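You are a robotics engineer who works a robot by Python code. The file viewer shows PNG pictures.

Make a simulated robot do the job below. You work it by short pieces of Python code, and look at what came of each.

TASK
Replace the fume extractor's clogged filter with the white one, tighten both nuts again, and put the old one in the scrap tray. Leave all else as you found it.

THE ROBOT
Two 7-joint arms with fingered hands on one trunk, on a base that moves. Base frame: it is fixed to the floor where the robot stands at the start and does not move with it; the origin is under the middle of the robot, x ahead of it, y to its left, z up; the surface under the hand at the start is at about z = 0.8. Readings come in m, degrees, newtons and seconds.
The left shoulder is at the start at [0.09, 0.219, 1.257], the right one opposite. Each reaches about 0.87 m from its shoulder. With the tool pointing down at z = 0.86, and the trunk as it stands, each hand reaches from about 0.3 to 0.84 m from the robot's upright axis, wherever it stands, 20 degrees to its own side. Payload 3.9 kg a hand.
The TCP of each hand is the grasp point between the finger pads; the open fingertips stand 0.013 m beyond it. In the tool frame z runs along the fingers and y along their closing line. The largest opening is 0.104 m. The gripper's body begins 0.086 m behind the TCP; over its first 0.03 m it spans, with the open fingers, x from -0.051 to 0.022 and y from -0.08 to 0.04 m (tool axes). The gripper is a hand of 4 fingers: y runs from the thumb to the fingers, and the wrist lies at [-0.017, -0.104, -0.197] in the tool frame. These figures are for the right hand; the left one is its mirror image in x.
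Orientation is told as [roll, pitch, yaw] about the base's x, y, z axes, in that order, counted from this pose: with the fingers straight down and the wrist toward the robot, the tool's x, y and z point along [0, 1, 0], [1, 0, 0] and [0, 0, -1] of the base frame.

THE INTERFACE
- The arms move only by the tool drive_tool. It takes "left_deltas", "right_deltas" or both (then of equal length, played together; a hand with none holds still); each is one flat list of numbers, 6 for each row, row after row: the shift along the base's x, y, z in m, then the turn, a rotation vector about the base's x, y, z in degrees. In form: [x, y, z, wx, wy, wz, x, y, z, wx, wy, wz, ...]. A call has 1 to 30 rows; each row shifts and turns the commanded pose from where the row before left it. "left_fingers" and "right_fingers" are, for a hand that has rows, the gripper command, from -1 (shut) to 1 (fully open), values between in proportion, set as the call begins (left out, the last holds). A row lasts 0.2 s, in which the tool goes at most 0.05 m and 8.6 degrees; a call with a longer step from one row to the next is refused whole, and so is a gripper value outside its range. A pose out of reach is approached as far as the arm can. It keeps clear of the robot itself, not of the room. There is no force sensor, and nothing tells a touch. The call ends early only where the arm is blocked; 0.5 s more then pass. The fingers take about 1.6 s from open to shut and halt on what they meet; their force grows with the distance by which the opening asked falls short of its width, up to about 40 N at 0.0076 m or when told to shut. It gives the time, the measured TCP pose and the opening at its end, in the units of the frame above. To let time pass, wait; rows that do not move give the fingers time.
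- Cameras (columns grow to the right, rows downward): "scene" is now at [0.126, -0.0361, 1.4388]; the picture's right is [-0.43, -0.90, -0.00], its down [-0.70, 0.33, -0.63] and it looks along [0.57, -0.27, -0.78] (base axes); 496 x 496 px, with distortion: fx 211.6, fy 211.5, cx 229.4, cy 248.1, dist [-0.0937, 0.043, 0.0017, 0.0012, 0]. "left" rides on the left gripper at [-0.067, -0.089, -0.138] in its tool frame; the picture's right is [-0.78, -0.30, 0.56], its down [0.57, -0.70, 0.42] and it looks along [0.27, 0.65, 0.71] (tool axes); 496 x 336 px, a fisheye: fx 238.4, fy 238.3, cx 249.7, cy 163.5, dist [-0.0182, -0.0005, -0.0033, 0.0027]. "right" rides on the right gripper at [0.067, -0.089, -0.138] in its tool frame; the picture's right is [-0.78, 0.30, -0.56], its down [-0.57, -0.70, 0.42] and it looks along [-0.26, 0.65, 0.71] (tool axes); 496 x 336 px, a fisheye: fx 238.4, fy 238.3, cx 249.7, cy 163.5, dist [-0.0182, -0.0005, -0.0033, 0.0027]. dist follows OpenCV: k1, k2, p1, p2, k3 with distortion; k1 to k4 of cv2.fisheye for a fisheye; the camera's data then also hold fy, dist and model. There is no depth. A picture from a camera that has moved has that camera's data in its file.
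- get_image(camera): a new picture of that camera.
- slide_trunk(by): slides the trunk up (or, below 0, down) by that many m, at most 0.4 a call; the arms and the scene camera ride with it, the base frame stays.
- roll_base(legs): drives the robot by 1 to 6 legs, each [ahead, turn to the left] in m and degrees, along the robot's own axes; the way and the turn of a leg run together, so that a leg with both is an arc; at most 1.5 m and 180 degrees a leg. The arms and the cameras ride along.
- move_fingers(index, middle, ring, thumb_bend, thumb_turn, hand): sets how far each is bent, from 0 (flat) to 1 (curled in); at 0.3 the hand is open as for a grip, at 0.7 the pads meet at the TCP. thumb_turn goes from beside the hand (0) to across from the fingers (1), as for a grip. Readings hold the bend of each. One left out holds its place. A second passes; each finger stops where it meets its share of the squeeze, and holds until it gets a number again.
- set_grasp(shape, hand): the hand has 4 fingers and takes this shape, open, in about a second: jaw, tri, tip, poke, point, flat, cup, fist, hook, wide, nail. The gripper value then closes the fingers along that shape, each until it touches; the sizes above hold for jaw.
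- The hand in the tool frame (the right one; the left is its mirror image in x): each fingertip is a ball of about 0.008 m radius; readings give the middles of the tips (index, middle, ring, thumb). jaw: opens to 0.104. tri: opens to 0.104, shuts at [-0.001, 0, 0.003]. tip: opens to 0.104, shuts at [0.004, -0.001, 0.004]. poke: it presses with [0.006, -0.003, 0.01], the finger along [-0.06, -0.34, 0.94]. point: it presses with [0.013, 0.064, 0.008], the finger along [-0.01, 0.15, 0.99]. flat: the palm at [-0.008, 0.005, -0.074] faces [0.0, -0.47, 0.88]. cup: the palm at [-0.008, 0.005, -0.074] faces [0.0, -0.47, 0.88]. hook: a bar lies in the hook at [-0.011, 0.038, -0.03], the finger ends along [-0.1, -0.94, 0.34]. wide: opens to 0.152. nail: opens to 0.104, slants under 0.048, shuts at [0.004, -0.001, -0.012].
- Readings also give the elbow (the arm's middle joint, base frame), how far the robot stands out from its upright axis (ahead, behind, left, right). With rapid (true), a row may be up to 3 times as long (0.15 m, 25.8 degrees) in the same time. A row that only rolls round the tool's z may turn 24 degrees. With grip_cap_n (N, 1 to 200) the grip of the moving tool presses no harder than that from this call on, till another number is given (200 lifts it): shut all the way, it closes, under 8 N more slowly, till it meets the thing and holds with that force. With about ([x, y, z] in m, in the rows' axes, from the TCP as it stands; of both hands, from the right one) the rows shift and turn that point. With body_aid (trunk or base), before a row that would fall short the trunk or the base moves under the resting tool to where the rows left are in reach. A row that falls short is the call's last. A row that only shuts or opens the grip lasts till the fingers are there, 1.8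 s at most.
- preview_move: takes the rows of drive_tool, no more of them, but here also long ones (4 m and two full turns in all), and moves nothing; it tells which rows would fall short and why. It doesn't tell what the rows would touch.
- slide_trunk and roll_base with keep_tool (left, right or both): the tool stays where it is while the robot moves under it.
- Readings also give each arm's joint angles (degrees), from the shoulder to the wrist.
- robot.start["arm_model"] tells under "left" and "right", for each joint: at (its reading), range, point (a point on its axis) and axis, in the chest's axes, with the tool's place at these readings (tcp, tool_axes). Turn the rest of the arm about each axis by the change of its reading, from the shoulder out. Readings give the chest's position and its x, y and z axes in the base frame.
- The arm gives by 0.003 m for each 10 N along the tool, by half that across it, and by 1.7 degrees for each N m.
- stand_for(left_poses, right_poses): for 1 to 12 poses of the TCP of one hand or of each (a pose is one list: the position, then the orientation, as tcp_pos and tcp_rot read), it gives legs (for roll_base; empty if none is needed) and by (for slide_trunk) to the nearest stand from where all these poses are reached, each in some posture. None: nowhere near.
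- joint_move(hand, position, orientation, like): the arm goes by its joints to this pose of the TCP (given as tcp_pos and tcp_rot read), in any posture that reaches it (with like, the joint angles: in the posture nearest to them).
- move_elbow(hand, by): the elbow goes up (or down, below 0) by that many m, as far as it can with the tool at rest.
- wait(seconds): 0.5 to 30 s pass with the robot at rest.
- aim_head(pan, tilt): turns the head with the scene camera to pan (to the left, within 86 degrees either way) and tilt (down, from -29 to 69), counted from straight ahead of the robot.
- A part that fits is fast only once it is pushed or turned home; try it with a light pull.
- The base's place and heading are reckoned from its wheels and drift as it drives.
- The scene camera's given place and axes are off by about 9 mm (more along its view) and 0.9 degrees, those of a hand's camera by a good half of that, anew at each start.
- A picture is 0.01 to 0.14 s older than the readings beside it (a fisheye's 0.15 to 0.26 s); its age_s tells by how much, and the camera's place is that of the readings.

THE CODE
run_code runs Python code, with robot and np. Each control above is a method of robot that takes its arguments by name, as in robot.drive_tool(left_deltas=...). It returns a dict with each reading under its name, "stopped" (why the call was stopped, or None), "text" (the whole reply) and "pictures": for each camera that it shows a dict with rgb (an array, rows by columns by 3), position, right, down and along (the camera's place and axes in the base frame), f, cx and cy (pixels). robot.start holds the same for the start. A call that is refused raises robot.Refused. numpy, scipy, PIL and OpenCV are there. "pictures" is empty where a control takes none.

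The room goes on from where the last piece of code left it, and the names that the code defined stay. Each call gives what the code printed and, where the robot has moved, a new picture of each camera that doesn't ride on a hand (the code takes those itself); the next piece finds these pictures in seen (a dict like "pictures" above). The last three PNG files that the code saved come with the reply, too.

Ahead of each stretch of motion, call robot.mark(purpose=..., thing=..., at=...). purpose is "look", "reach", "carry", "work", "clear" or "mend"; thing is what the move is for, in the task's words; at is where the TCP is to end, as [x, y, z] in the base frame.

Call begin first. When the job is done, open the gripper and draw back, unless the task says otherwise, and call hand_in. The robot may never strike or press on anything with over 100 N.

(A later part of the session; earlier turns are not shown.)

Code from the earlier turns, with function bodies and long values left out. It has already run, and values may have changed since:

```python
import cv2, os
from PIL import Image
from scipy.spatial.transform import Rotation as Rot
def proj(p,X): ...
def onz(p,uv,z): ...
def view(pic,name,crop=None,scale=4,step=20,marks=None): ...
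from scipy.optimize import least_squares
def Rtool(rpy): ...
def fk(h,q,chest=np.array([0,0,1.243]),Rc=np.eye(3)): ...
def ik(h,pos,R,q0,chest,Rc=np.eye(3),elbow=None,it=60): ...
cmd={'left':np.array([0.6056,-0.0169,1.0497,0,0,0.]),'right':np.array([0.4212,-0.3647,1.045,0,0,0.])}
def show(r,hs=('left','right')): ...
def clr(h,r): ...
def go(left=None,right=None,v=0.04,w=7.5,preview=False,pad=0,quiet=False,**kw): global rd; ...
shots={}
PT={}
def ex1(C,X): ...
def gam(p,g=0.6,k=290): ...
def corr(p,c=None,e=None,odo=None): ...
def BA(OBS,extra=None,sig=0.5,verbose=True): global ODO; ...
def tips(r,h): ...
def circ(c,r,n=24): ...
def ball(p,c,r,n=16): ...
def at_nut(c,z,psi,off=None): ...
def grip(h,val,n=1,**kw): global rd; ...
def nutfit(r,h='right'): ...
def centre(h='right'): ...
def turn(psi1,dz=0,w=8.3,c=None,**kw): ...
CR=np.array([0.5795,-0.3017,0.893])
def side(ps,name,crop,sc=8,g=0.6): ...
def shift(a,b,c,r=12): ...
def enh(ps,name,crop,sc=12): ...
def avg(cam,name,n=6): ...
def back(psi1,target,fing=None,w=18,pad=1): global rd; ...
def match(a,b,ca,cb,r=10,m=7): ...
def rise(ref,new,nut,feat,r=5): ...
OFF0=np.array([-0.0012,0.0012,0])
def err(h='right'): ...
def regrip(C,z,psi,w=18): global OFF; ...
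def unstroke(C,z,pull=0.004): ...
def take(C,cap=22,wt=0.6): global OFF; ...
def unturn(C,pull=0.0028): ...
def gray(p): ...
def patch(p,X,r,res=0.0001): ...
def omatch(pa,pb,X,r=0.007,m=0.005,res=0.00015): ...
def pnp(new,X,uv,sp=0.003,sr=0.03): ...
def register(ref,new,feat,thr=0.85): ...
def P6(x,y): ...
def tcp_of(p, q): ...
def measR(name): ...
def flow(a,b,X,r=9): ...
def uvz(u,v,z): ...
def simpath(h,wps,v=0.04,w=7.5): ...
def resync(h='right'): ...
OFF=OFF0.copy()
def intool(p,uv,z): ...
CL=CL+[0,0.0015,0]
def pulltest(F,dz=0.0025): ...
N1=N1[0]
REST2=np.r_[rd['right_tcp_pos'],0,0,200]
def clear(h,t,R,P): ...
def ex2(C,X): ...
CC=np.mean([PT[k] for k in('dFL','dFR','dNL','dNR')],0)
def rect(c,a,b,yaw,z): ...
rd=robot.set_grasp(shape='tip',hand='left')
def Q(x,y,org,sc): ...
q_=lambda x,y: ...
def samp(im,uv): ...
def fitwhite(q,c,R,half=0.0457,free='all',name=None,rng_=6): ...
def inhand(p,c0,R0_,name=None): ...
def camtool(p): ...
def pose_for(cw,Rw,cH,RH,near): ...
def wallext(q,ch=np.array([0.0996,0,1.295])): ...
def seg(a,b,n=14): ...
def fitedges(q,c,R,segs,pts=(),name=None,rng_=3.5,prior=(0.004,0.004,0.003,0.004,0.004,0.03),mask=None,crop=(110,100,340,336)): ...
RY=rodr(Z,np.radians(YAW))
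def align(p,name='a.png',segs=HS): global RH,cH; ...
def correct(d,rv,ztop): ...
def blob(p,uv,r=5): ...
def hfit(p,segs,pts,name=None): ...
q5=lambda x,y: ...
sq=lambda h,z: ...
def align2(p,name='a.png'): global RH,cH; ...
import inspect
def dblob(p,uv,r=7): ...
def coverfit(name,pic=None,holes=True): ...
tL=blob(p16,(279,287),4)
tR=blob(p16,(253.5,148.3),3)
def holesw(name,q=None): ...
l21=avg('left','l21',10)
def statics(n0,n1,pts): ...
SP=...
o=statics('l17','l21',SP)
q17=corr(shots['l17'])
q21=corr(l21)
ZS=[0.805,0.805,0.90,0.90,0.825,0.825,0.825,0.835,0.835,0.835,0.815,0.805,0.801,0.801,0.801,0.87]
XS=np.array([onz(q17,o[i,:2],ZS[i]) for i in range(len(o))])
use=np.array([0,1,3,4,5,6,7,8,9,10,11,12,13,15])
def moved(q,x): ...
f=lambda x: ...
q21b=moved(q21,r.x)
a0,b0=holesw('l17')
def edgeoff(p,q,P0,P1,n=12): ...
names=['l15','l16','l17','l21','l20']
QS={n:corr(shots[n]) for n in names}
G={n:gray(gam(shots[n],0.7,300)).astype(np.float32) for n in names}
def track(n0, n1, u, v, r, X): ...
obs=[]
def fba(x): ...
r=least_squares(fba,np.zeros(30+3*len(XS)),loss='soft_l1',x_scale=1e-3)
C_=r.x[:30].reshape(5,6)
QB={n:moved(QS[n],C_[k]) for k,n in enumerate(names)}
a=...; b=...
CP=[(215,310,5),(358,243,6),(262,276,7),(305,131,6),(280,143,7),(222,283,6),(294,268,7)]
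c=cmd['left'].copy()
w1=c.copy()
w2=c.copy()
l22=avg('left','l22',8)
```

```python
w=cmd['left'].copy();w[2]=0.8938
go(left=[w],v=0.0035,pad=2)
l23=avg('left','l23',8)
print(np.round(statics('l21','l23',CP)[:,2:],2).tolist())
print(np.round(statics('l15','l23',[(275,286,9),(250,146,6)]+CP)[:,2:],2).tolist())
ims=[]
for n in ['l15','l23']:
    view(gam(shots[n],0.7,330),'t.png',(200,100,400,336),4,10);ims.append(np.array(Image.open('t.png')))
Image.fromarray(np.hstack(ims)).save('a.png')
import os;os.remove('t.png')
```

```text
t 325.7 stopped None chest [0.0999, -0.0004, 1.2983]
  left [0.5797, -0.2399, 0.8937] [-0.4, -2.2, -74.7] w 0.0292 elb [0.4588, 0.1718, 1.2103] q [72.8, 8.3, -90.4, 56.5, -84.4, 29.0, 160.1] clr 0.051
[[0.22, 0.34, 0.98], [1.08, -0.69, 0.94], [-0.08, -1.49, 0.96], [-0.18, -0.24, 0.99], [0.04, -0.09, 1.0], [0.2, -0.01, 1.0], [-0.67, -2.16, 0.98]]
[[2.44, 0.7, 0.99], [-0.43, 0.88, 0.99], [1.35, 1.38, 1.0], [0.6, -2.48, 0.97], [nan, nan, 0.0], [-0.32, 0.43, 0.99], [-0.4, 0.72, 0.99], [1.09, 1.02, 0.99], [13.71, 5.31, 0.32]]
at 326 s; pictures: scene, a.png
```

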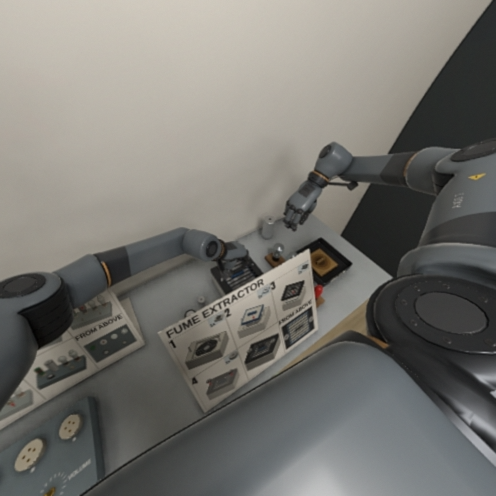

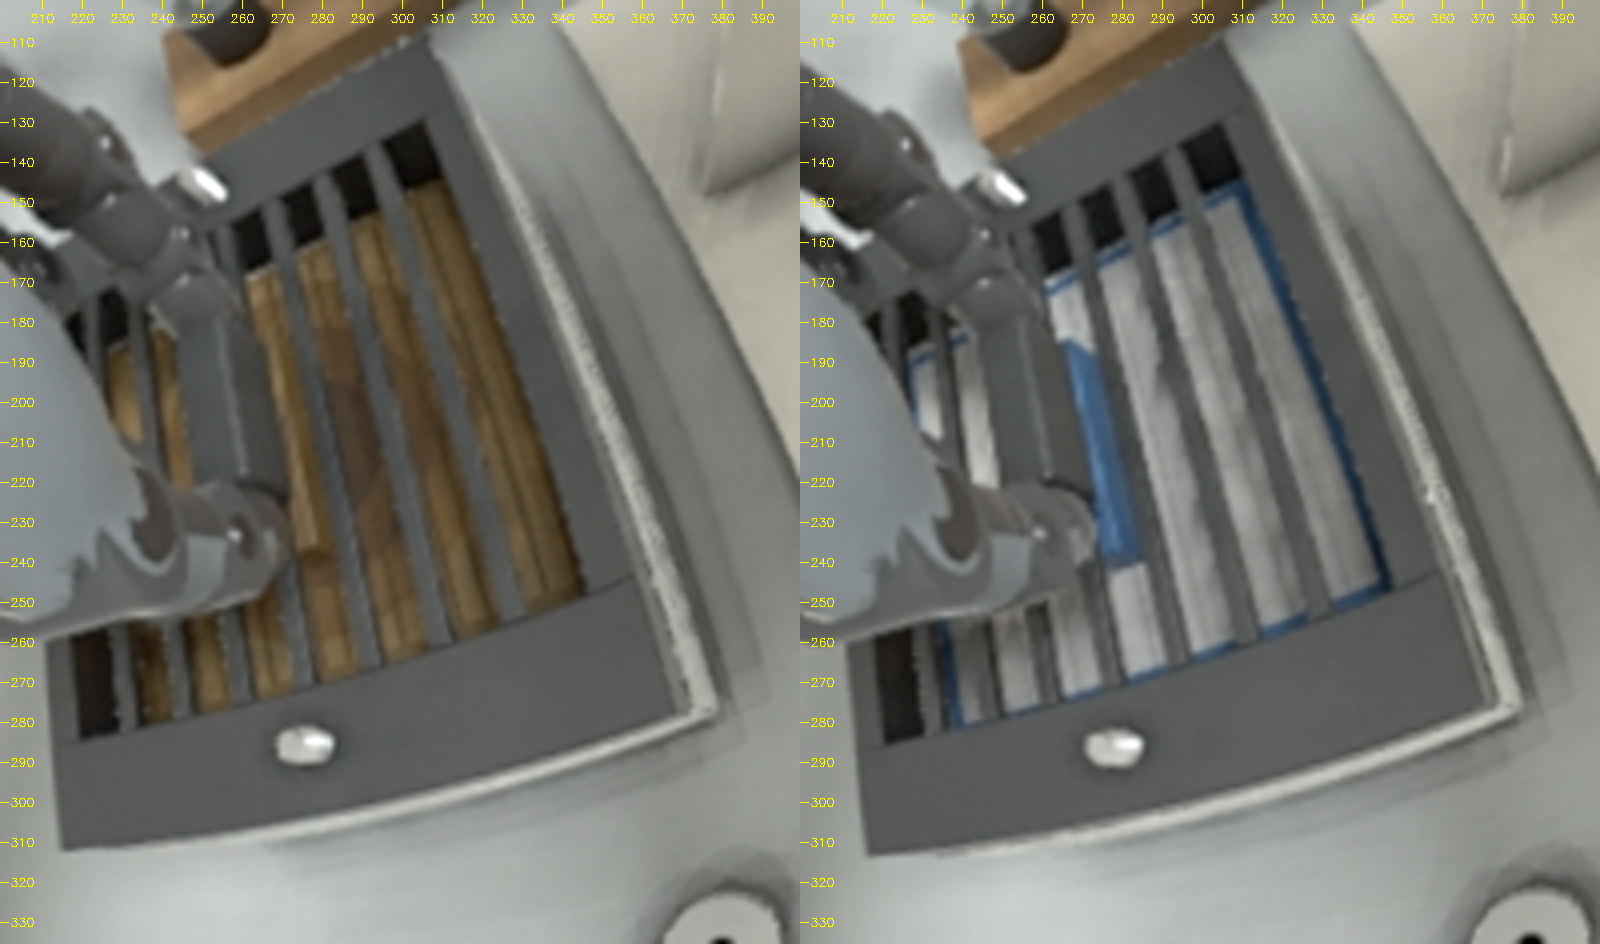

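```python
robot.mark(purpose='clear',thing='cover',at=[0.51,0.16,1.14])
grip('left',-0.08,1)
l24=avg('left','l24',6)
c=cmd['left'].copy()
go(left=[[c[0],c[1],0.93,0,-2.2,-75.5],[0.58,-0.225,0.99,0,-2.2,-84],[0.56,-0.08,1.10,0,-2.2,-92],[0.51,0.16,1.14,0,-2.2,-95]],v=0.035)
print(OFF,OFF0,CR,CL,N1,REST2,PT)
view(gam(l24,0.7,330),'a.png',(200,100,400,336),4,10)
s=avg('scene','s_d',6);view(s,'b.png',(160,200,300,340),7,20)
```

```text
t 331.3 stopped None chest [0.0997, -0.0003, 1.2922]
  left [0.5091, 0.1593, 1.1415] [0.1, -2.3, -94.8] w 0.0473 elb [0.2744, 0.494, 1.3442] q [56.7, 93.1, -59.0, 116.4, -47.3, 63.0, 110.9] clr 0.189
[-0.0019  0.0008  0.    ] [-0.0012  0.0012  0.    ] [ 0.5799 -0.3015  0.893 ] [ 0.5677 -0.1765  0.915 ] [ 0.5132 -0.1179  0.8181] [  0.5645  -0.0972   0.8151   0.       0.     200.    ] {'BL': array([0.2573, 0.016 , 0.8063]), 'BR': array([ 0.3017, -0.3989,  0.8064]), 'BR2': array([0.5002, 0.1221, 0.8059]), 'TL': array([0.4076, 0.0324, 1.0655]), 'TR': array([ 0.4517, -0.3849,  1.0658]), 'cFL': array([ 0.6227, -0.1593,  0.8791]), 'cFR': array([ 0.6397, -0.3073,  0.879 ]), 'cNL': array([ 0.5043, -0.1724,  0.879 ]), 'cyl': array([ 0.732 , -0.4698,  0.9043]), 'fFL': array([0.6906, 0.0074, 0.8124]), 'fFR': array([ 0.7044, -0.082 ,  0.8124]), 'fNL': array([ 0.5996, -0.0055,  0.8126]), 'fNR': array([ 0.6137, -0.0968,  0.8124]), 'k1': array([ 0.7099, -0.3004,  0.8201]), 'k2': array([ 0.5229, -0.0417,  0.8202]), 'nL': array([ 0.5643, -0.1773,  0.8932]), 'nR': array([ 0.579 , -0.3024,  0.8931]), 'tF': array([ 0.6755, -0.0406,  0.8255]), 'tN': array([ 0.6283, -0.0486,  0.8259]), 'tray': array([ 0.4354, -0.6716,  0.8421]), 'TR2': array([0.6485, 0.1382, 1.0654]), 'h1': array([ 0.5689, -0.2557,  0.8931]), 'h2': array([ 0.5797, -0.2525,  0.8914]), 'plL': array([0.4482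, 0.037 , 0.804 ]), 'plR': array([ 0.4925, -0.3799,  0.8036]), 'cNRb': array([ 0.5214, -0.3201,  0.8597]), 'N1': array([ 0.5126, -0.1183,  0.8149]), 'N2': array([ 0.5648, -0.0955,  0.8148]), 'dFL': array([ 0.6249, -0.1606,  0.8792]), 'dFR': array([ 0.6394, -0.3093,  0.8791]), 'dNL': array([ 0.5062, -0.1725,  0.879 ]), 'dNR': array([ 0.521 , -0.3213,  0.8794]), 'gLF': array([ 0.5774, -0.2224,  0.8979]), 'gLN': array([ 0.5659, -0.2233,  0.8965]), 'sL': array([ 0.5674, -0.1771,  0.8895])}
at 331 s; pictures: scene, a.png, b.png
```

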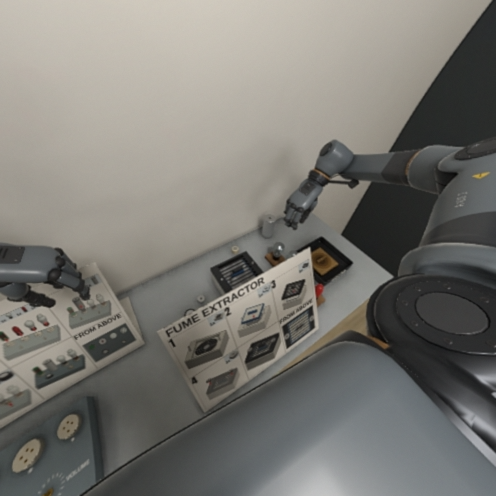

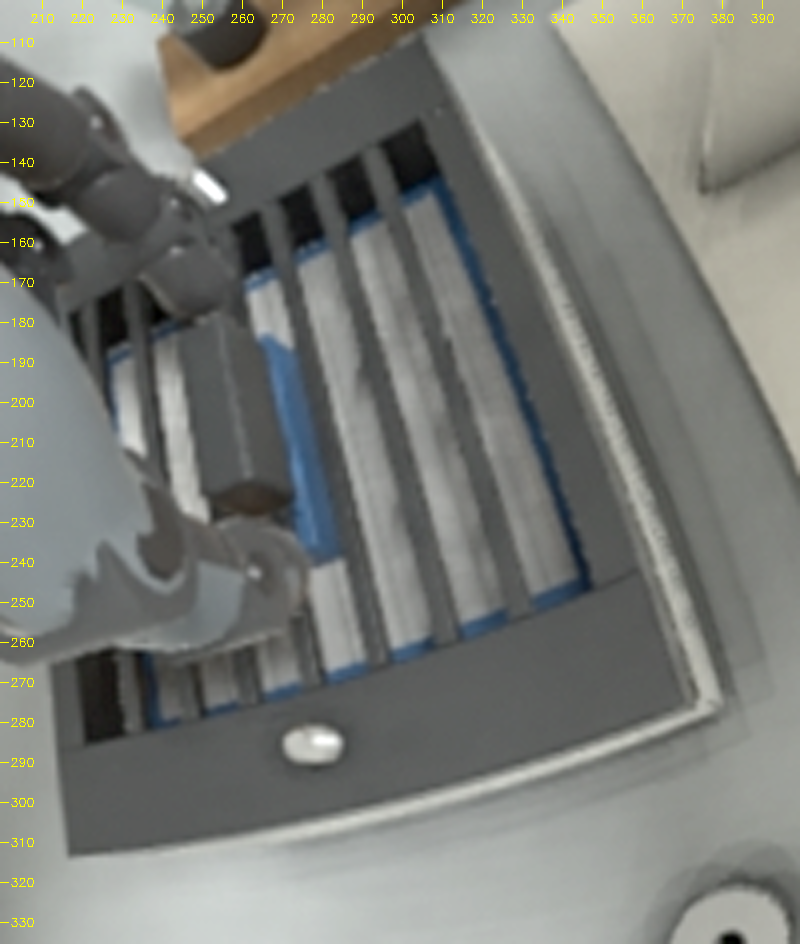

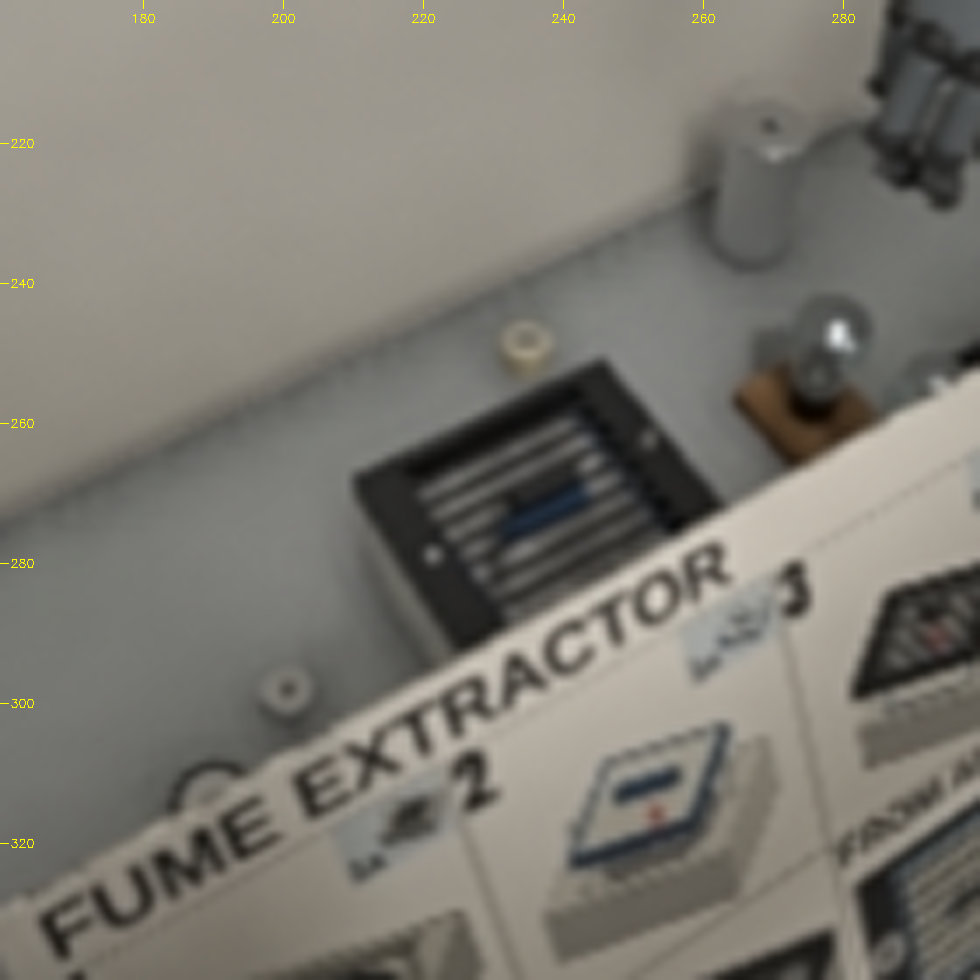

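```python
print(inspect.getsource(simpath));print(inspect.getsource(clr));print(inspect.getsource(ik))
for k in range(24,44):
    n='r%d'%k
    if n in shots: r_=shots[n]['rd'];print(n,r_['time_s'],r_['right_tcp_pos'],r_['right_tcp_rot'],r_['right_gripper_width'],np.round(r_['right_joints_deg'] if 'right_joints_deg' in r_ else Q(r_,'right'),0))
print(rd['text'])
```

```text
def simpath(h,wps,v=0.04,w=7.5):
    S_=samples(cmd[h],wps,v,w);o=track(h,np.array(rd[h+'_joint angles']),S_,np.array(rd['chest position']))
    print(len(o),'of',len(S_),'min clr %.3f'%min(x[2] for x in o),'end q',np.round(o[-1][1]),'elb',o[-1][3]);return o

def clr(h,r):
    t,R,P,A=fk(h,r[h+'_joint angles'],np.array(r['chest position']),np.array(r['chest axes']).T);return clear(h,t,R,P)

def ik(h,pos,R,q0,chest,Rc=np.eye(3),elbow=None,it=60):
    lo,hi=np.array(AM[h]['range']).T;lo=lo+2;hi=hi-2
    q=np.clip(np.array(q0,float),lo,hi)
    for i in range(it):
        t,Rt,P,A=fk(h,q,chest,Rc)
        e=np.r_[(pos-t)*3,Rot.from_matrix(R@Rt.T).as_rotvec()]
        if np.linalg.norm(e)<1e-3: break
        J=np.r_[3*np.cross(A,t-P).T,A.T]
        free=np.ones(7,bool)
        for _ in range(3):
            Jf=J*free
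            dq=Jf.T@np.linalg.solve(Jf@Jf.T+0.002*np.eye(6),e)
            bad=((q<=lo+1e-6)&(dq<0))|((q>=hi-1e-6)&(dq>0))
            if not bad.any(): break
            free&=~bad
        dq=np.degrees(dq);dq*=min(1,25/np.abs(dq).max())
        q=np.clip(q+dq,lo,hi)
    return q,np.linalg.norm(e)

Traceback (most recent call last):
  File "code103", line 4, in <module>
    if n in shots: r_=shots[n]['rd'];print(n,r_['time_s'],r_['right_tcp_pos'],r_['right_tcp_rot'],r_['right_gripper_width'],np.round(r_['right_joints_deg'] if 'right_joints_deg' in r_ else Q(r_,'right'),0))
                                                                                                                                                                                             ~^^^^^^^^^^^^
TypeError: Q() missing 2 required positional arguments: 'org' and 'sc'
at 331 s; pictures: none, as the robot has not moved
```

```python
ftrack=track
def track(h,q0,S_,chest):
    o=[];q=np.array(q0,float)
    for s_ in S_:
        q,e=ik(h,s_[:3],Rtool(s_[3:]),q,chest)
        if e>5e-3: break
        t,R,P,A=fk(h,q,chest);o.append((s_,q.copy(),clear(h,t,R,P),P[3]))
    return o
for k in range(16,44):
    n='r%d'%k
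    if n in shots: r_=shots[n]['rd'];print(n,r_['time_s'],r_['right_tcp_pos'],r_['right_tcp_rot'],r_['right_gripper_width'],np.round(r_['right_joint angles'],0))
print(rd['right_joint angles'],rd['right_tcp_pos'])
OFF=OFF0.copy()
WP=[[0.575,-0.33,0.985,0,0,135],[0.566,-0.16,0.945,0,0,185],[0.5645,-0.0972,0.885,0,0,200],[0.5645,-0.0972,0.842,0,0,200]]
o=simpath('right',WP)
print([round(wallext(x[1]),3) for x in o])
go(right=WP,preview=True);
```

```text
r16 47.0 [0.5788, -0.3045, 0.8935] [0.1, 0.1, 90.1] 0.0411 [  60.   79. -101.   83.  -30.   50.   67.]
r17 48.9 [0.5788, -0.3041, 0.8936] [0.1, 0.1, 90.1] 0.0182 [  60.   79. -101.   83.  -30.   50.   67.]
r18 54.6 [0.5815, -0.3015, 0.8946] [0.1, 0.0, -80.0] 0.0173 [  91.   59. -123.   99. -111.   72.  -34.]
r19 67.0 [0.5819, -0.3009, 0.8976] [0.1, 0.0, -80.1] 0.0134 [  92.   59. -123.   99. -110.   73.  -34.]
r20 68.5 [0.5803, -0.3005, 0.9007] [0.0, 0.0, -80.1] 0.0124 [  93.   60. -123.  100. -110.   73.  -34.]
r21 70.0 [0.5802, -0.3006, 0.8958] [0.1, -0.2, -80.2] 0.0125 [  92.   59. -123.   99. -110.   73.  -34.]
r22 75.5 [0.5793, -0.3046, 0.8942] [-0.2, 0.0, 89.8] 0.041 [ 58.  79. -99.  83. -30.  50.  67.]
r23 83.5 [0.579, -0.303, 0.8956] [0.0, -0.1, -65.0] 0.0146 [  93.   62. -126.  105. -120.   67.  -40.]
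r24 88.5 [0.576, -0.3036, 0.8948] [-0.1, -0.1, 89.8] 0.0404 [  59.   79. -100.   83.  -30.   50.   67.]
r25 120.3 [0.5806, -0.3011, 0.8974] [-0.1, -0.3, -64.8] 0.0156 [  93.   62. -124.  105. -120.   68.  -41.]
r26 100.5 [0.5788, -0.3041, 0.8954] [0.2, -0.2, 90.0] 0.0405 [ 58.  80. -99.  83. -30.  50.  67.]
r27 112.4 [0.5786, -0.3048, 0.8951] [-0.2, -0.1, 89.8] 0.0402 [ 58.  80. -98.  83. -31.  50.  68.]
r28 123.9 [0.5801, -0.3002, 0.9258] [-0.1, -0.2, -64.8] 0.015 [  96.   66. -124.  108. -118.   70.  -44.]
r29 128.2 [0.5171, -0.1174, 0.8261] [0.0, -0.3, -172.9] 0.015 [  70.   35. -107.   67.  -63.   80.   30.]
r30 129.7 [0.5171, -0.1173, 0.8136] [0.0, -0.3, -172.9] 0.015 [  69.   33. -107.   65.  -64.   79.   28.]
r31 132.0 [0.5169, -0.118, 0.8122] [0.0, -0.3, -172.9] 0.0324 [  69.   33. -107.   64.  -64.   79.   28.]
r32 133.7 [0.5172, -0.1174, 0.8188] [0.0, -0.3, -172.9] 0.0417 [  70.   34. -107.   66.  -64.   80.   29.]
r33 137.7 [0.5609, -0.179, 0.916] [0.2, 0.1, 90.2] 0.0417 [  65.   75. -100.   97.  -42.   39.   88.]
r34 139.2 [0.5677, -0.179, 0.8925] [0.2, 0.1, 90.2] 0.0417 [  63.   71. -101.   92.  -40.   38.   84.]
r35 149.0 [0.5674, -0.1761, 0.8928] [0.1, -0.2, -60.9] 0.0116 [  96.   41. -122.  102. -113.   73.  -31.]
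r36 229.2 [0.5675, -0.1759, 0.9133] [0.0, -0.2, -60.8] 0.0196 [  96.   45. -120.  105. -113.   76.  -33.]
r37 233.6 [0.5823, -0.1054, 0.8426] [-0.2, -0.1, -172.8] 0.0186 [  71.   26. -103.   48.  -62.   89.   22.]
r38 235.4 [0.5657, -0.0961, 0.8237] [0.0, -0.3, -160.0] 0.0185 [  71.   23. -106.   49.  -68.   88.   16.]
r39 238.2 [0.5645, -0.0972, 0.8151] [0.0, -0.3, -160.0] 0.0365 [  70.   22. -106.   47.  -68.   88.   15.]
r40 239.5 [0.565, -0.0959, 0.8343] [0.0, -0.2, -159.9] 0.0365 [  72.   24. -105.   52.  -67.   89.   16.]
r41 242.8 [0.5644, -0.4396, 1.0188] [-0.3, -0.1, 149.8] 0.0363 [  76.   79. -104.   63.  -51.  100.   20.]
r42 276.9 [0.5735, -0.2682, 0.976] [-0.1, -0.2, -176.9] 0.0363 [  79.   62. -102.   75.  -63.   96.   19.]
r43 278.6 [0.5737, -0.242, 0.895] [-0.2, -2.2, -174.3] 0.0234 [  72.   50. -103.   64.  -64.   92.   16.]
[68.0, 87.3, -102.4, 63.8, -29.4, 82.2, 50.9] [0.5802, -0.4605, 1.0102]
18 of 18 min clr 0.086 end q [  74.   26. -107.   55.  -65.   88.   17.] elb [ 0.4663 -0.2587  1.2279]
[np.float64(0.606), np.float64(0.61), np.float64(0.619), np.float64(0.631), np.float64(0.641), np.float64(0.651), np.float64(0.659), np.float64(0.665), np.float64(0.67), np.float64(0.678), np.float64(0.688), np.float64(0.697), np.float64(0.704), np.float64(0.709), np.float64(0.713), np.float64(0.713), np.float64(0.712), np.float64(0.711)]
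17 every row is in reach
right fingertips at the last pose, as now bent (base frame): [[0.549, -0.113, 0.839], [0.543, -0.094, 0.839], [0.562, -0.067, 0.897], [0.586, -0.09, 0.84]]
at 331 s; pictures: scene
```

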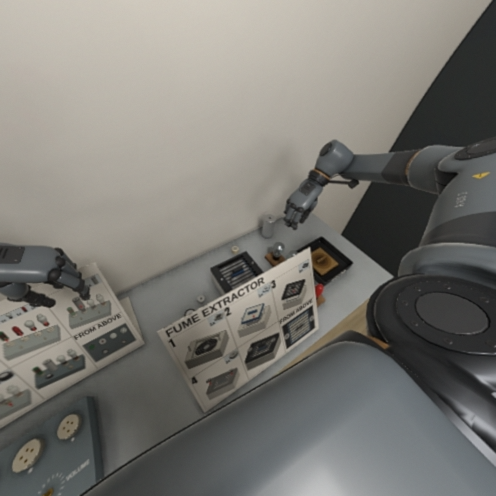

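```python
N2=np.array([0.5648,-0.0955,0.815]);PS=210
h=at_nut(N2,0.836,PS)
robot.mark(purpose='reach',thing='nut',at=at_nut(N2,0.815,PS)[:3])
WP=[[0.573,-0.33,0.985,0,0,140],[0.564,-0.16,0.95,0,0,193],[h[0],h[1],0.89,0,0,PS],h]
o=simpath('right',WP);print(max(wallext(x[1]) for x in o))
go(right=WP,v=0.04,w=8,pad=2,right_fingers=-0.28,grip_cap_n=22)
r63=avg('right','r63',8)
q=corr(r63);uv=proj(q,N2);print(uv)
view(gam(r63,0.8,290),'a.png',(170,130,360,300),5,10,np.r_[proj(q,circ(N2,0.013)),[uv]])
```

```text
20 of 20 min clr 0.086 end q [  75.   23. -108.   54.  -70.   89.   11.] elb [ 0.4672 -0.2463  1.2261]
0.7116848200391429
t 335.3 stopped None chest [0.0993, -0.0005, 1.2919]
  right [0.5661, -0.096, 0.8341] [0.1, -0.2, -149.8] w 0.0362 elb [0.4668, -0.2451, 1.2235] q [74.4, 23.0, -107.3, 53.5, -70.3, 89.6, 10.5] clr 0.097
[238.6384 213.8164]
at 335 s; pictures: scene, a.png
```

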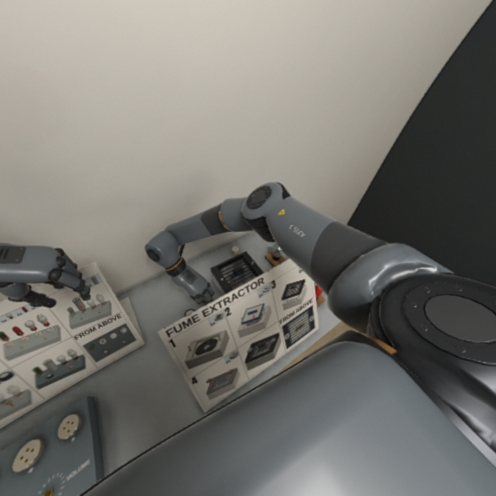

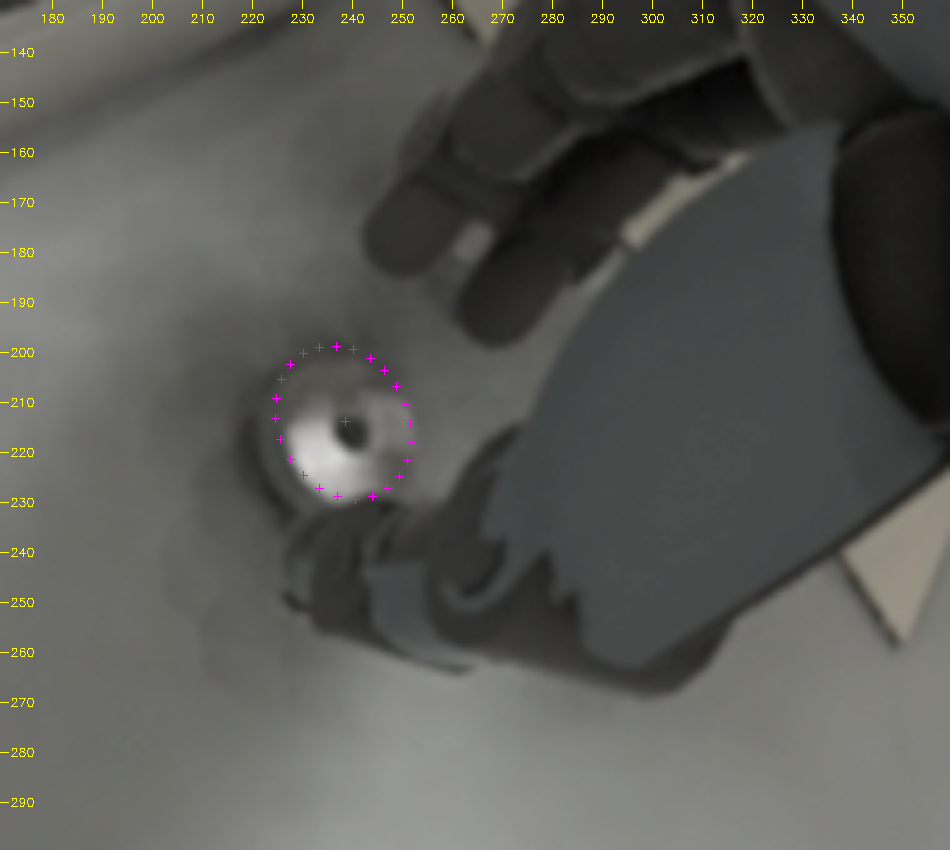

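```python
uv=dblob(r63,(239.6,216),4);print(uv,intool(r63,uv,0.815),err())
X=onz(corr(r63),uv,0.815);print(X)
e=err()/1000
N2c=X-e*[1,1,0]   # in commanded coordinates
t=at_nut(N2c,0.8152-e[2]*0.7,PS);print(t)
w1=list(t);w1[2]=0.828
go(right=[w1,t],v=0.005,pad=2)
r64=avg('right','r64',6);uv=dblob(r64,(253,210),4);print(uv,err())
view(gam(r64,0.8,290),'a.png',(170,130,360,300),5,10,[(253.2,209.7)])
```

```text
[239.9942 215.7963] [-0.0029 -0.0001  0.0191] [-0.3392 -0.0608 -1.9   ]
[ 0.5647 -0.0935  0.815 ]
[np.float64(0.5666742121776814), np.float64(-0.0939174106537996), np.float64(0.81653), 0, 0, 210]
t 337.0 stopped None chest [0.0992, -0.0007, 1.2918]
  right [0.5679, -0.0945, 0.8165] [0.1, -0.2, -149.8] w 0.0362 elb [0.4594, -0.2364, 1.2103] q [72.5, 20.4, -107.8, 49.3, -70.6, 88.9, 9.0] clr 0.087
[252.9171 207.8737] [ 1.2258 -0.5826 -0.03  ]
at 337 s; pictures: scene, a.png
```

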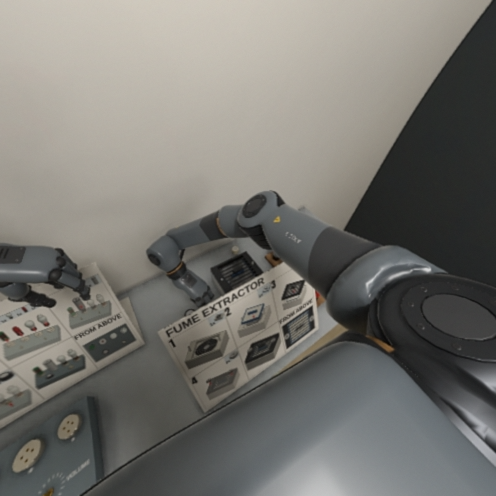

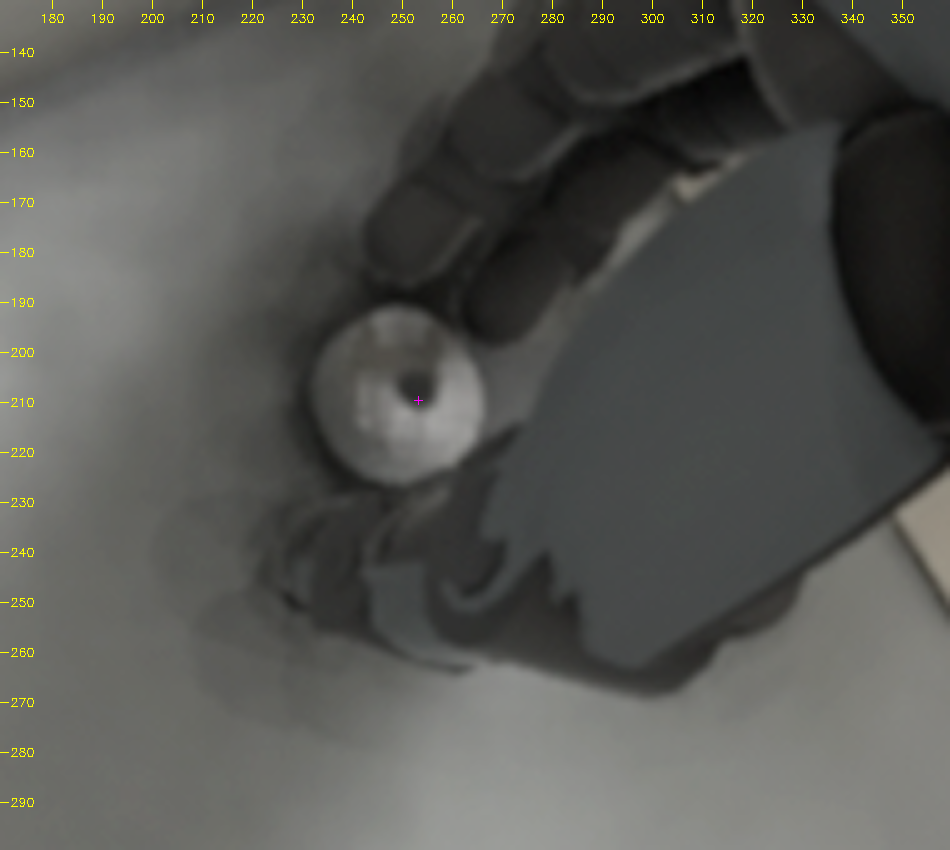

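```python
c=cmd['right'].copy();c[:3]+=Rtool(c[3:])@np.array([0,0.0013,0.0014])
go(right=[c],v=0.003,quiet=True)
grip('right',-1,3,grip_cap_n=16)
show(rd,('right',));print(nutfit(rd))
r65=avg('right','r65',6);uv=dblob(r65,(253,210),4);print(uv,err(),intool(r65,uv,0.815))
view(gam(r65,0.8,290),'a.png',(170,130,360,300),5,10,[(253.2,209.7)])
SL=np.array([0.5674,-0.1771,0.8895])
h=at_nut(SL,0.925,299)
WP=[list(np.r_[cmd['right'][:2],0.86,0,0,PS+4]),[0.566,-0.112,0.915,0,0,240],[h[0],h[1]+0.012,0.935,0,0,285],h]
o=simpath('right',WP);print(max(wallext(x[1]) for x in o))
```

```text
t 339.3 stopped None chest [0.0992, -0.0007, 1.2918]
  right [0.5661, -0.0947, 0.8154] [0.1, -0.2, -149.8] w 0.0184 elb [0.4639, -0.2379, 1.2117] q [72.3, 20.4, -107.9, 49.2, -70.7, 88.7, 9.0] clr 0.086
(array([-0.0001,  0.0025]), np.float64(0.010797061918754233), array([ 0.5639, -0.0959,  0.8118]))
[253.523  207.9836] [ 0.5516 -0.1326  0.27  ] [-0.0017  0.0016  0.0004]
16 of 16 min clr 0.044 end q [  98.   46. -119.  106. -111.   76.  -34.] elb [ 0.4543 -0.3221  1.3708]
0.7084496419272837
at 339 s; pictures: scene, a.png
```

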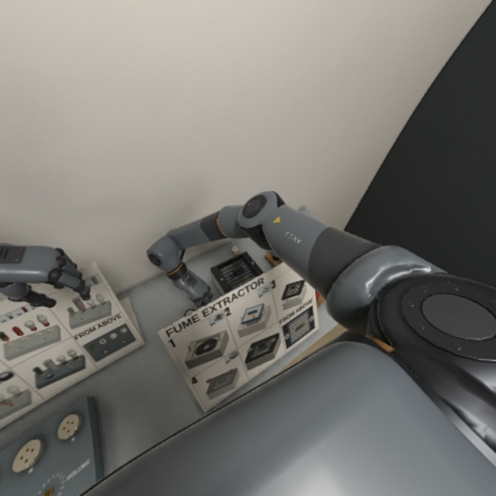

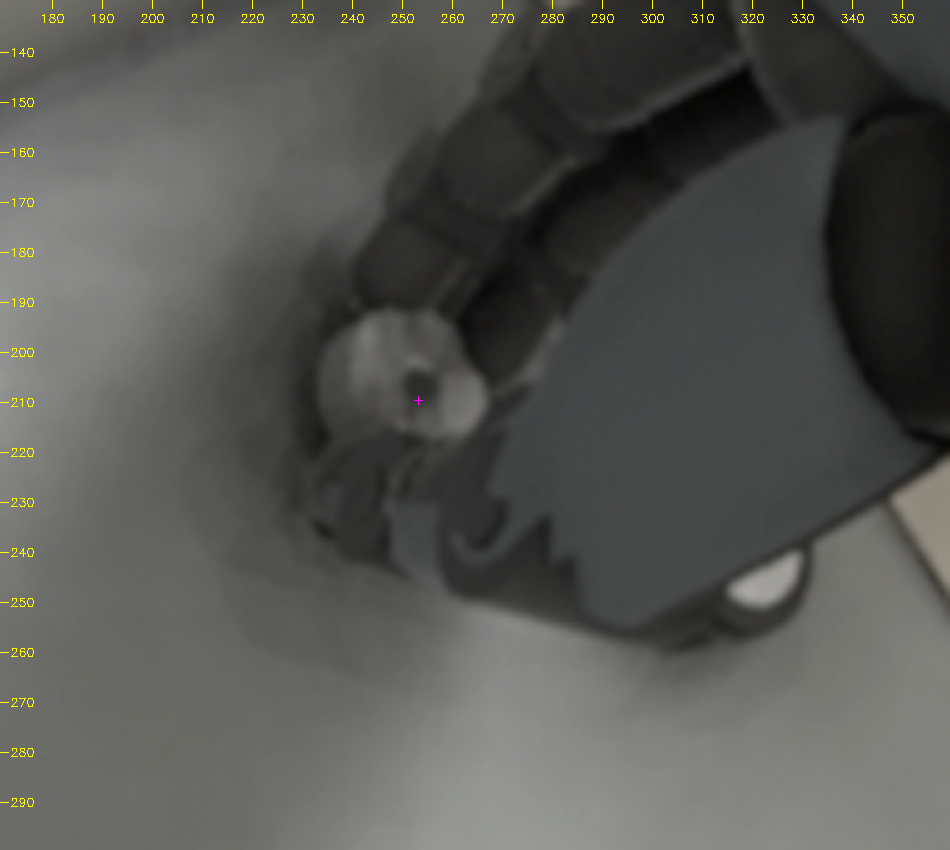

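```python
OFF=np.array([-0.0012,0.0018,0])
h=at_nut(SL,0.9145,299)
robot.mark(purpose='carry',thing='nut',at=at_nut(SL,0.897,299)[:3])
WP=[list(np.r_[cmd['right'][:2],0.86,0,0,PS+4]),[0.566,-0.112,0.915,0,0,240],[h[0],h[1]+0.012,0.930,0,0,285],h]
go(right=WP,v=0.025,w=8,pad=2)
r66=avg('right','r66',8)
ims=[]
for n in ['r36','r66']:
    q=corr(shots[n]);view(gam(shots[n],0.7,320),'t.png',(160,130,340,300),5,10,proj(q,[SL,SL-[0,0,0.0105]]));ims.append(np.array(Image.open('t.png')))
Image.fromarray(np.hstack(ims)).save('a.png');os.remove('t.png')
view(gam(r66,0.7,320),'b.png',None,3,20)
```

```text
t 343.2 stopped None chest [0.1004, -0.0005, 1.2959]
  right [0.5675, -0.1752, 0.9157] [0.1, -0.5, -60.9] w 0.0174 elb [0.4556, -0.317, 1.3655] q [96.6, 44.5, -119.7, 104.7, -112.3, 75.7, -32.6] clr 0.039
at 343 s; pictures: scene, a.png, b.png
```

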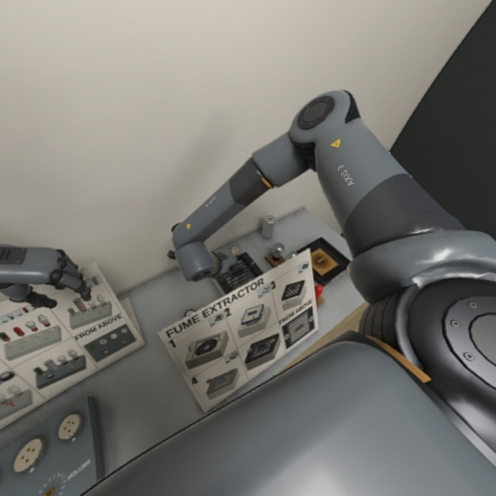

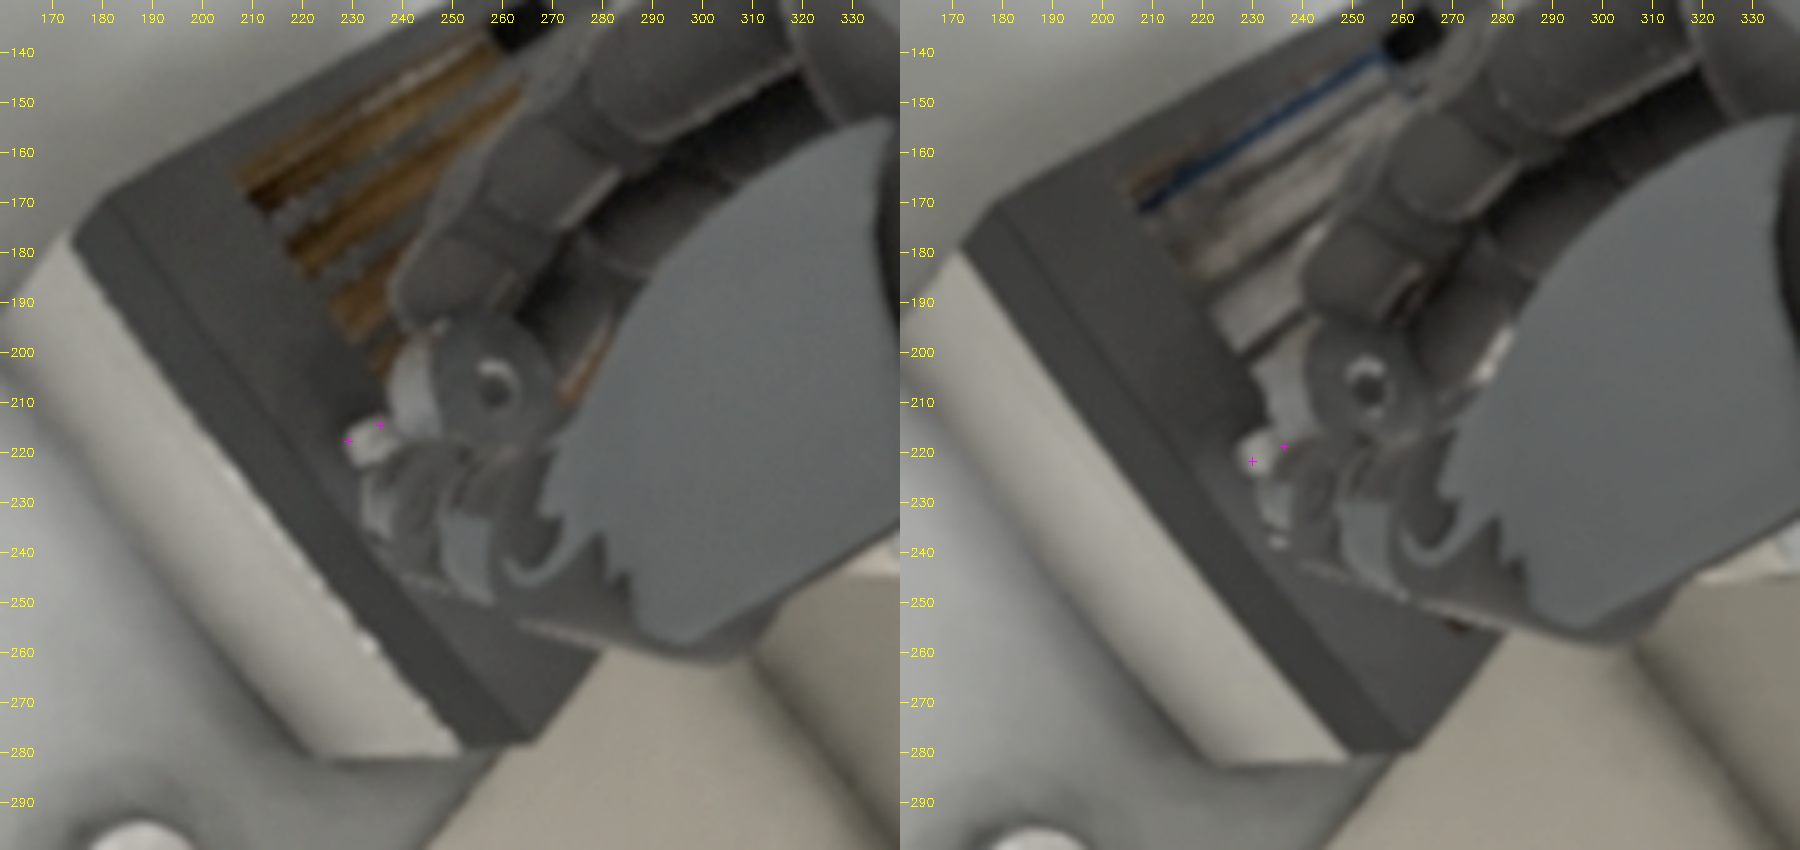

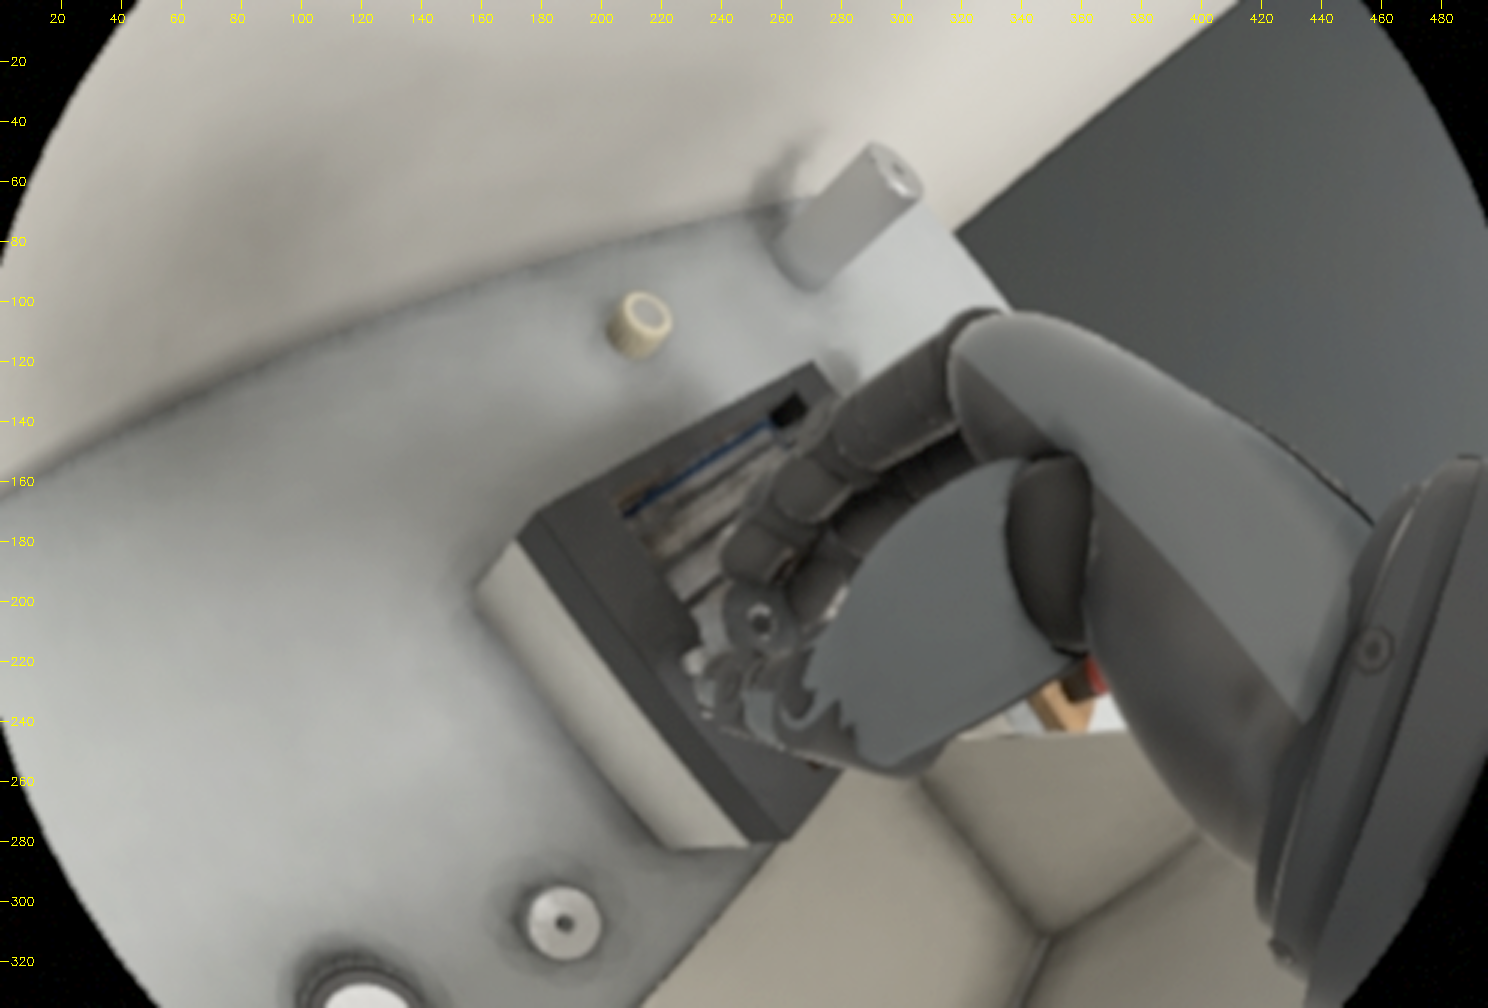

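```python
q=corr(r66);hx,hy=0.060,0.075
BOX=seg((hx,-0.07,0),(hx,0.07,0),18)+seg((0.055,hy,-0.019),(-0.055,hy,-0.019),20)+seg((hx,hy,-0.003),(hx,hy,-0.016),4)+seg((-hx,hy,-0.003),(-hx,hy,-0.016),5)+seg((-hx,0.07,0),(-hx,0.05,0),5)+seg((-hx,hy,-0.025),(-hx,hy,-0.07),10)+seg((hx,hy,-0.025),(hx,hy,-0.07),8)+seg((0.055,hy,-0.078),(-0.055,hy,-0.078),14)+seg((0.058,-hy,0),(0.045,-hy,0),4)
c,R=np.r_[CC[:2],0.879],RY
for k in range(2): c,R=fitedges(q,c,R,BOX,(),'a.png',prior=(0.004,0.004,0.003,0.006,0.006,0.03),crop=(140,110,320,300))
print(c,Rot.from_matrix(R).as_euler('xyz',degrees=True));Sb=c+R@[0,0.0626,0];print('stud base by box',Sb,proj(q,Sb))
b=dblob(r66,(253,207.6),3);print('bore',b)
zt=r66['rd']['right_tcp_pos'][2]-0.0003;Nw=onz(q,b,zt);print('nut',Nw,intool(r66,b,zt))
ims=[]
for n,mk in [('r65',None),('r66',np.r_[proj(q,circ(Sb,0.0032,12)),proj(q,circ(Nw,0.013,16)),proj(q,circ(Nw-[0,0,0.014],0.013,16))])]:
    view(gam(shots[n],0.7,340),'t.png',(218,182,278,238),14,5,mk);ims.append(np.array(Image.open('t.png')))
Image.fromarray(np.hstack(ims)).save('b.png');os.remove('t.png')
```

```text
edges n 85 med 0.16
  edges n 84 med 0.15
[ 0.5742 -0.2405  0.8784] [-0.3862  0.5025  4.9411]
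stud base by box [ 0.5688 -0.1781  0.878 ] [229.3385 220.2188]
bore [253.2604 207.826 ]
nut [ 0.5695 -0.177   0.9154] [0.0008 0.0025 0.0003]
at 343 s; pictures: a.png, b.png
```

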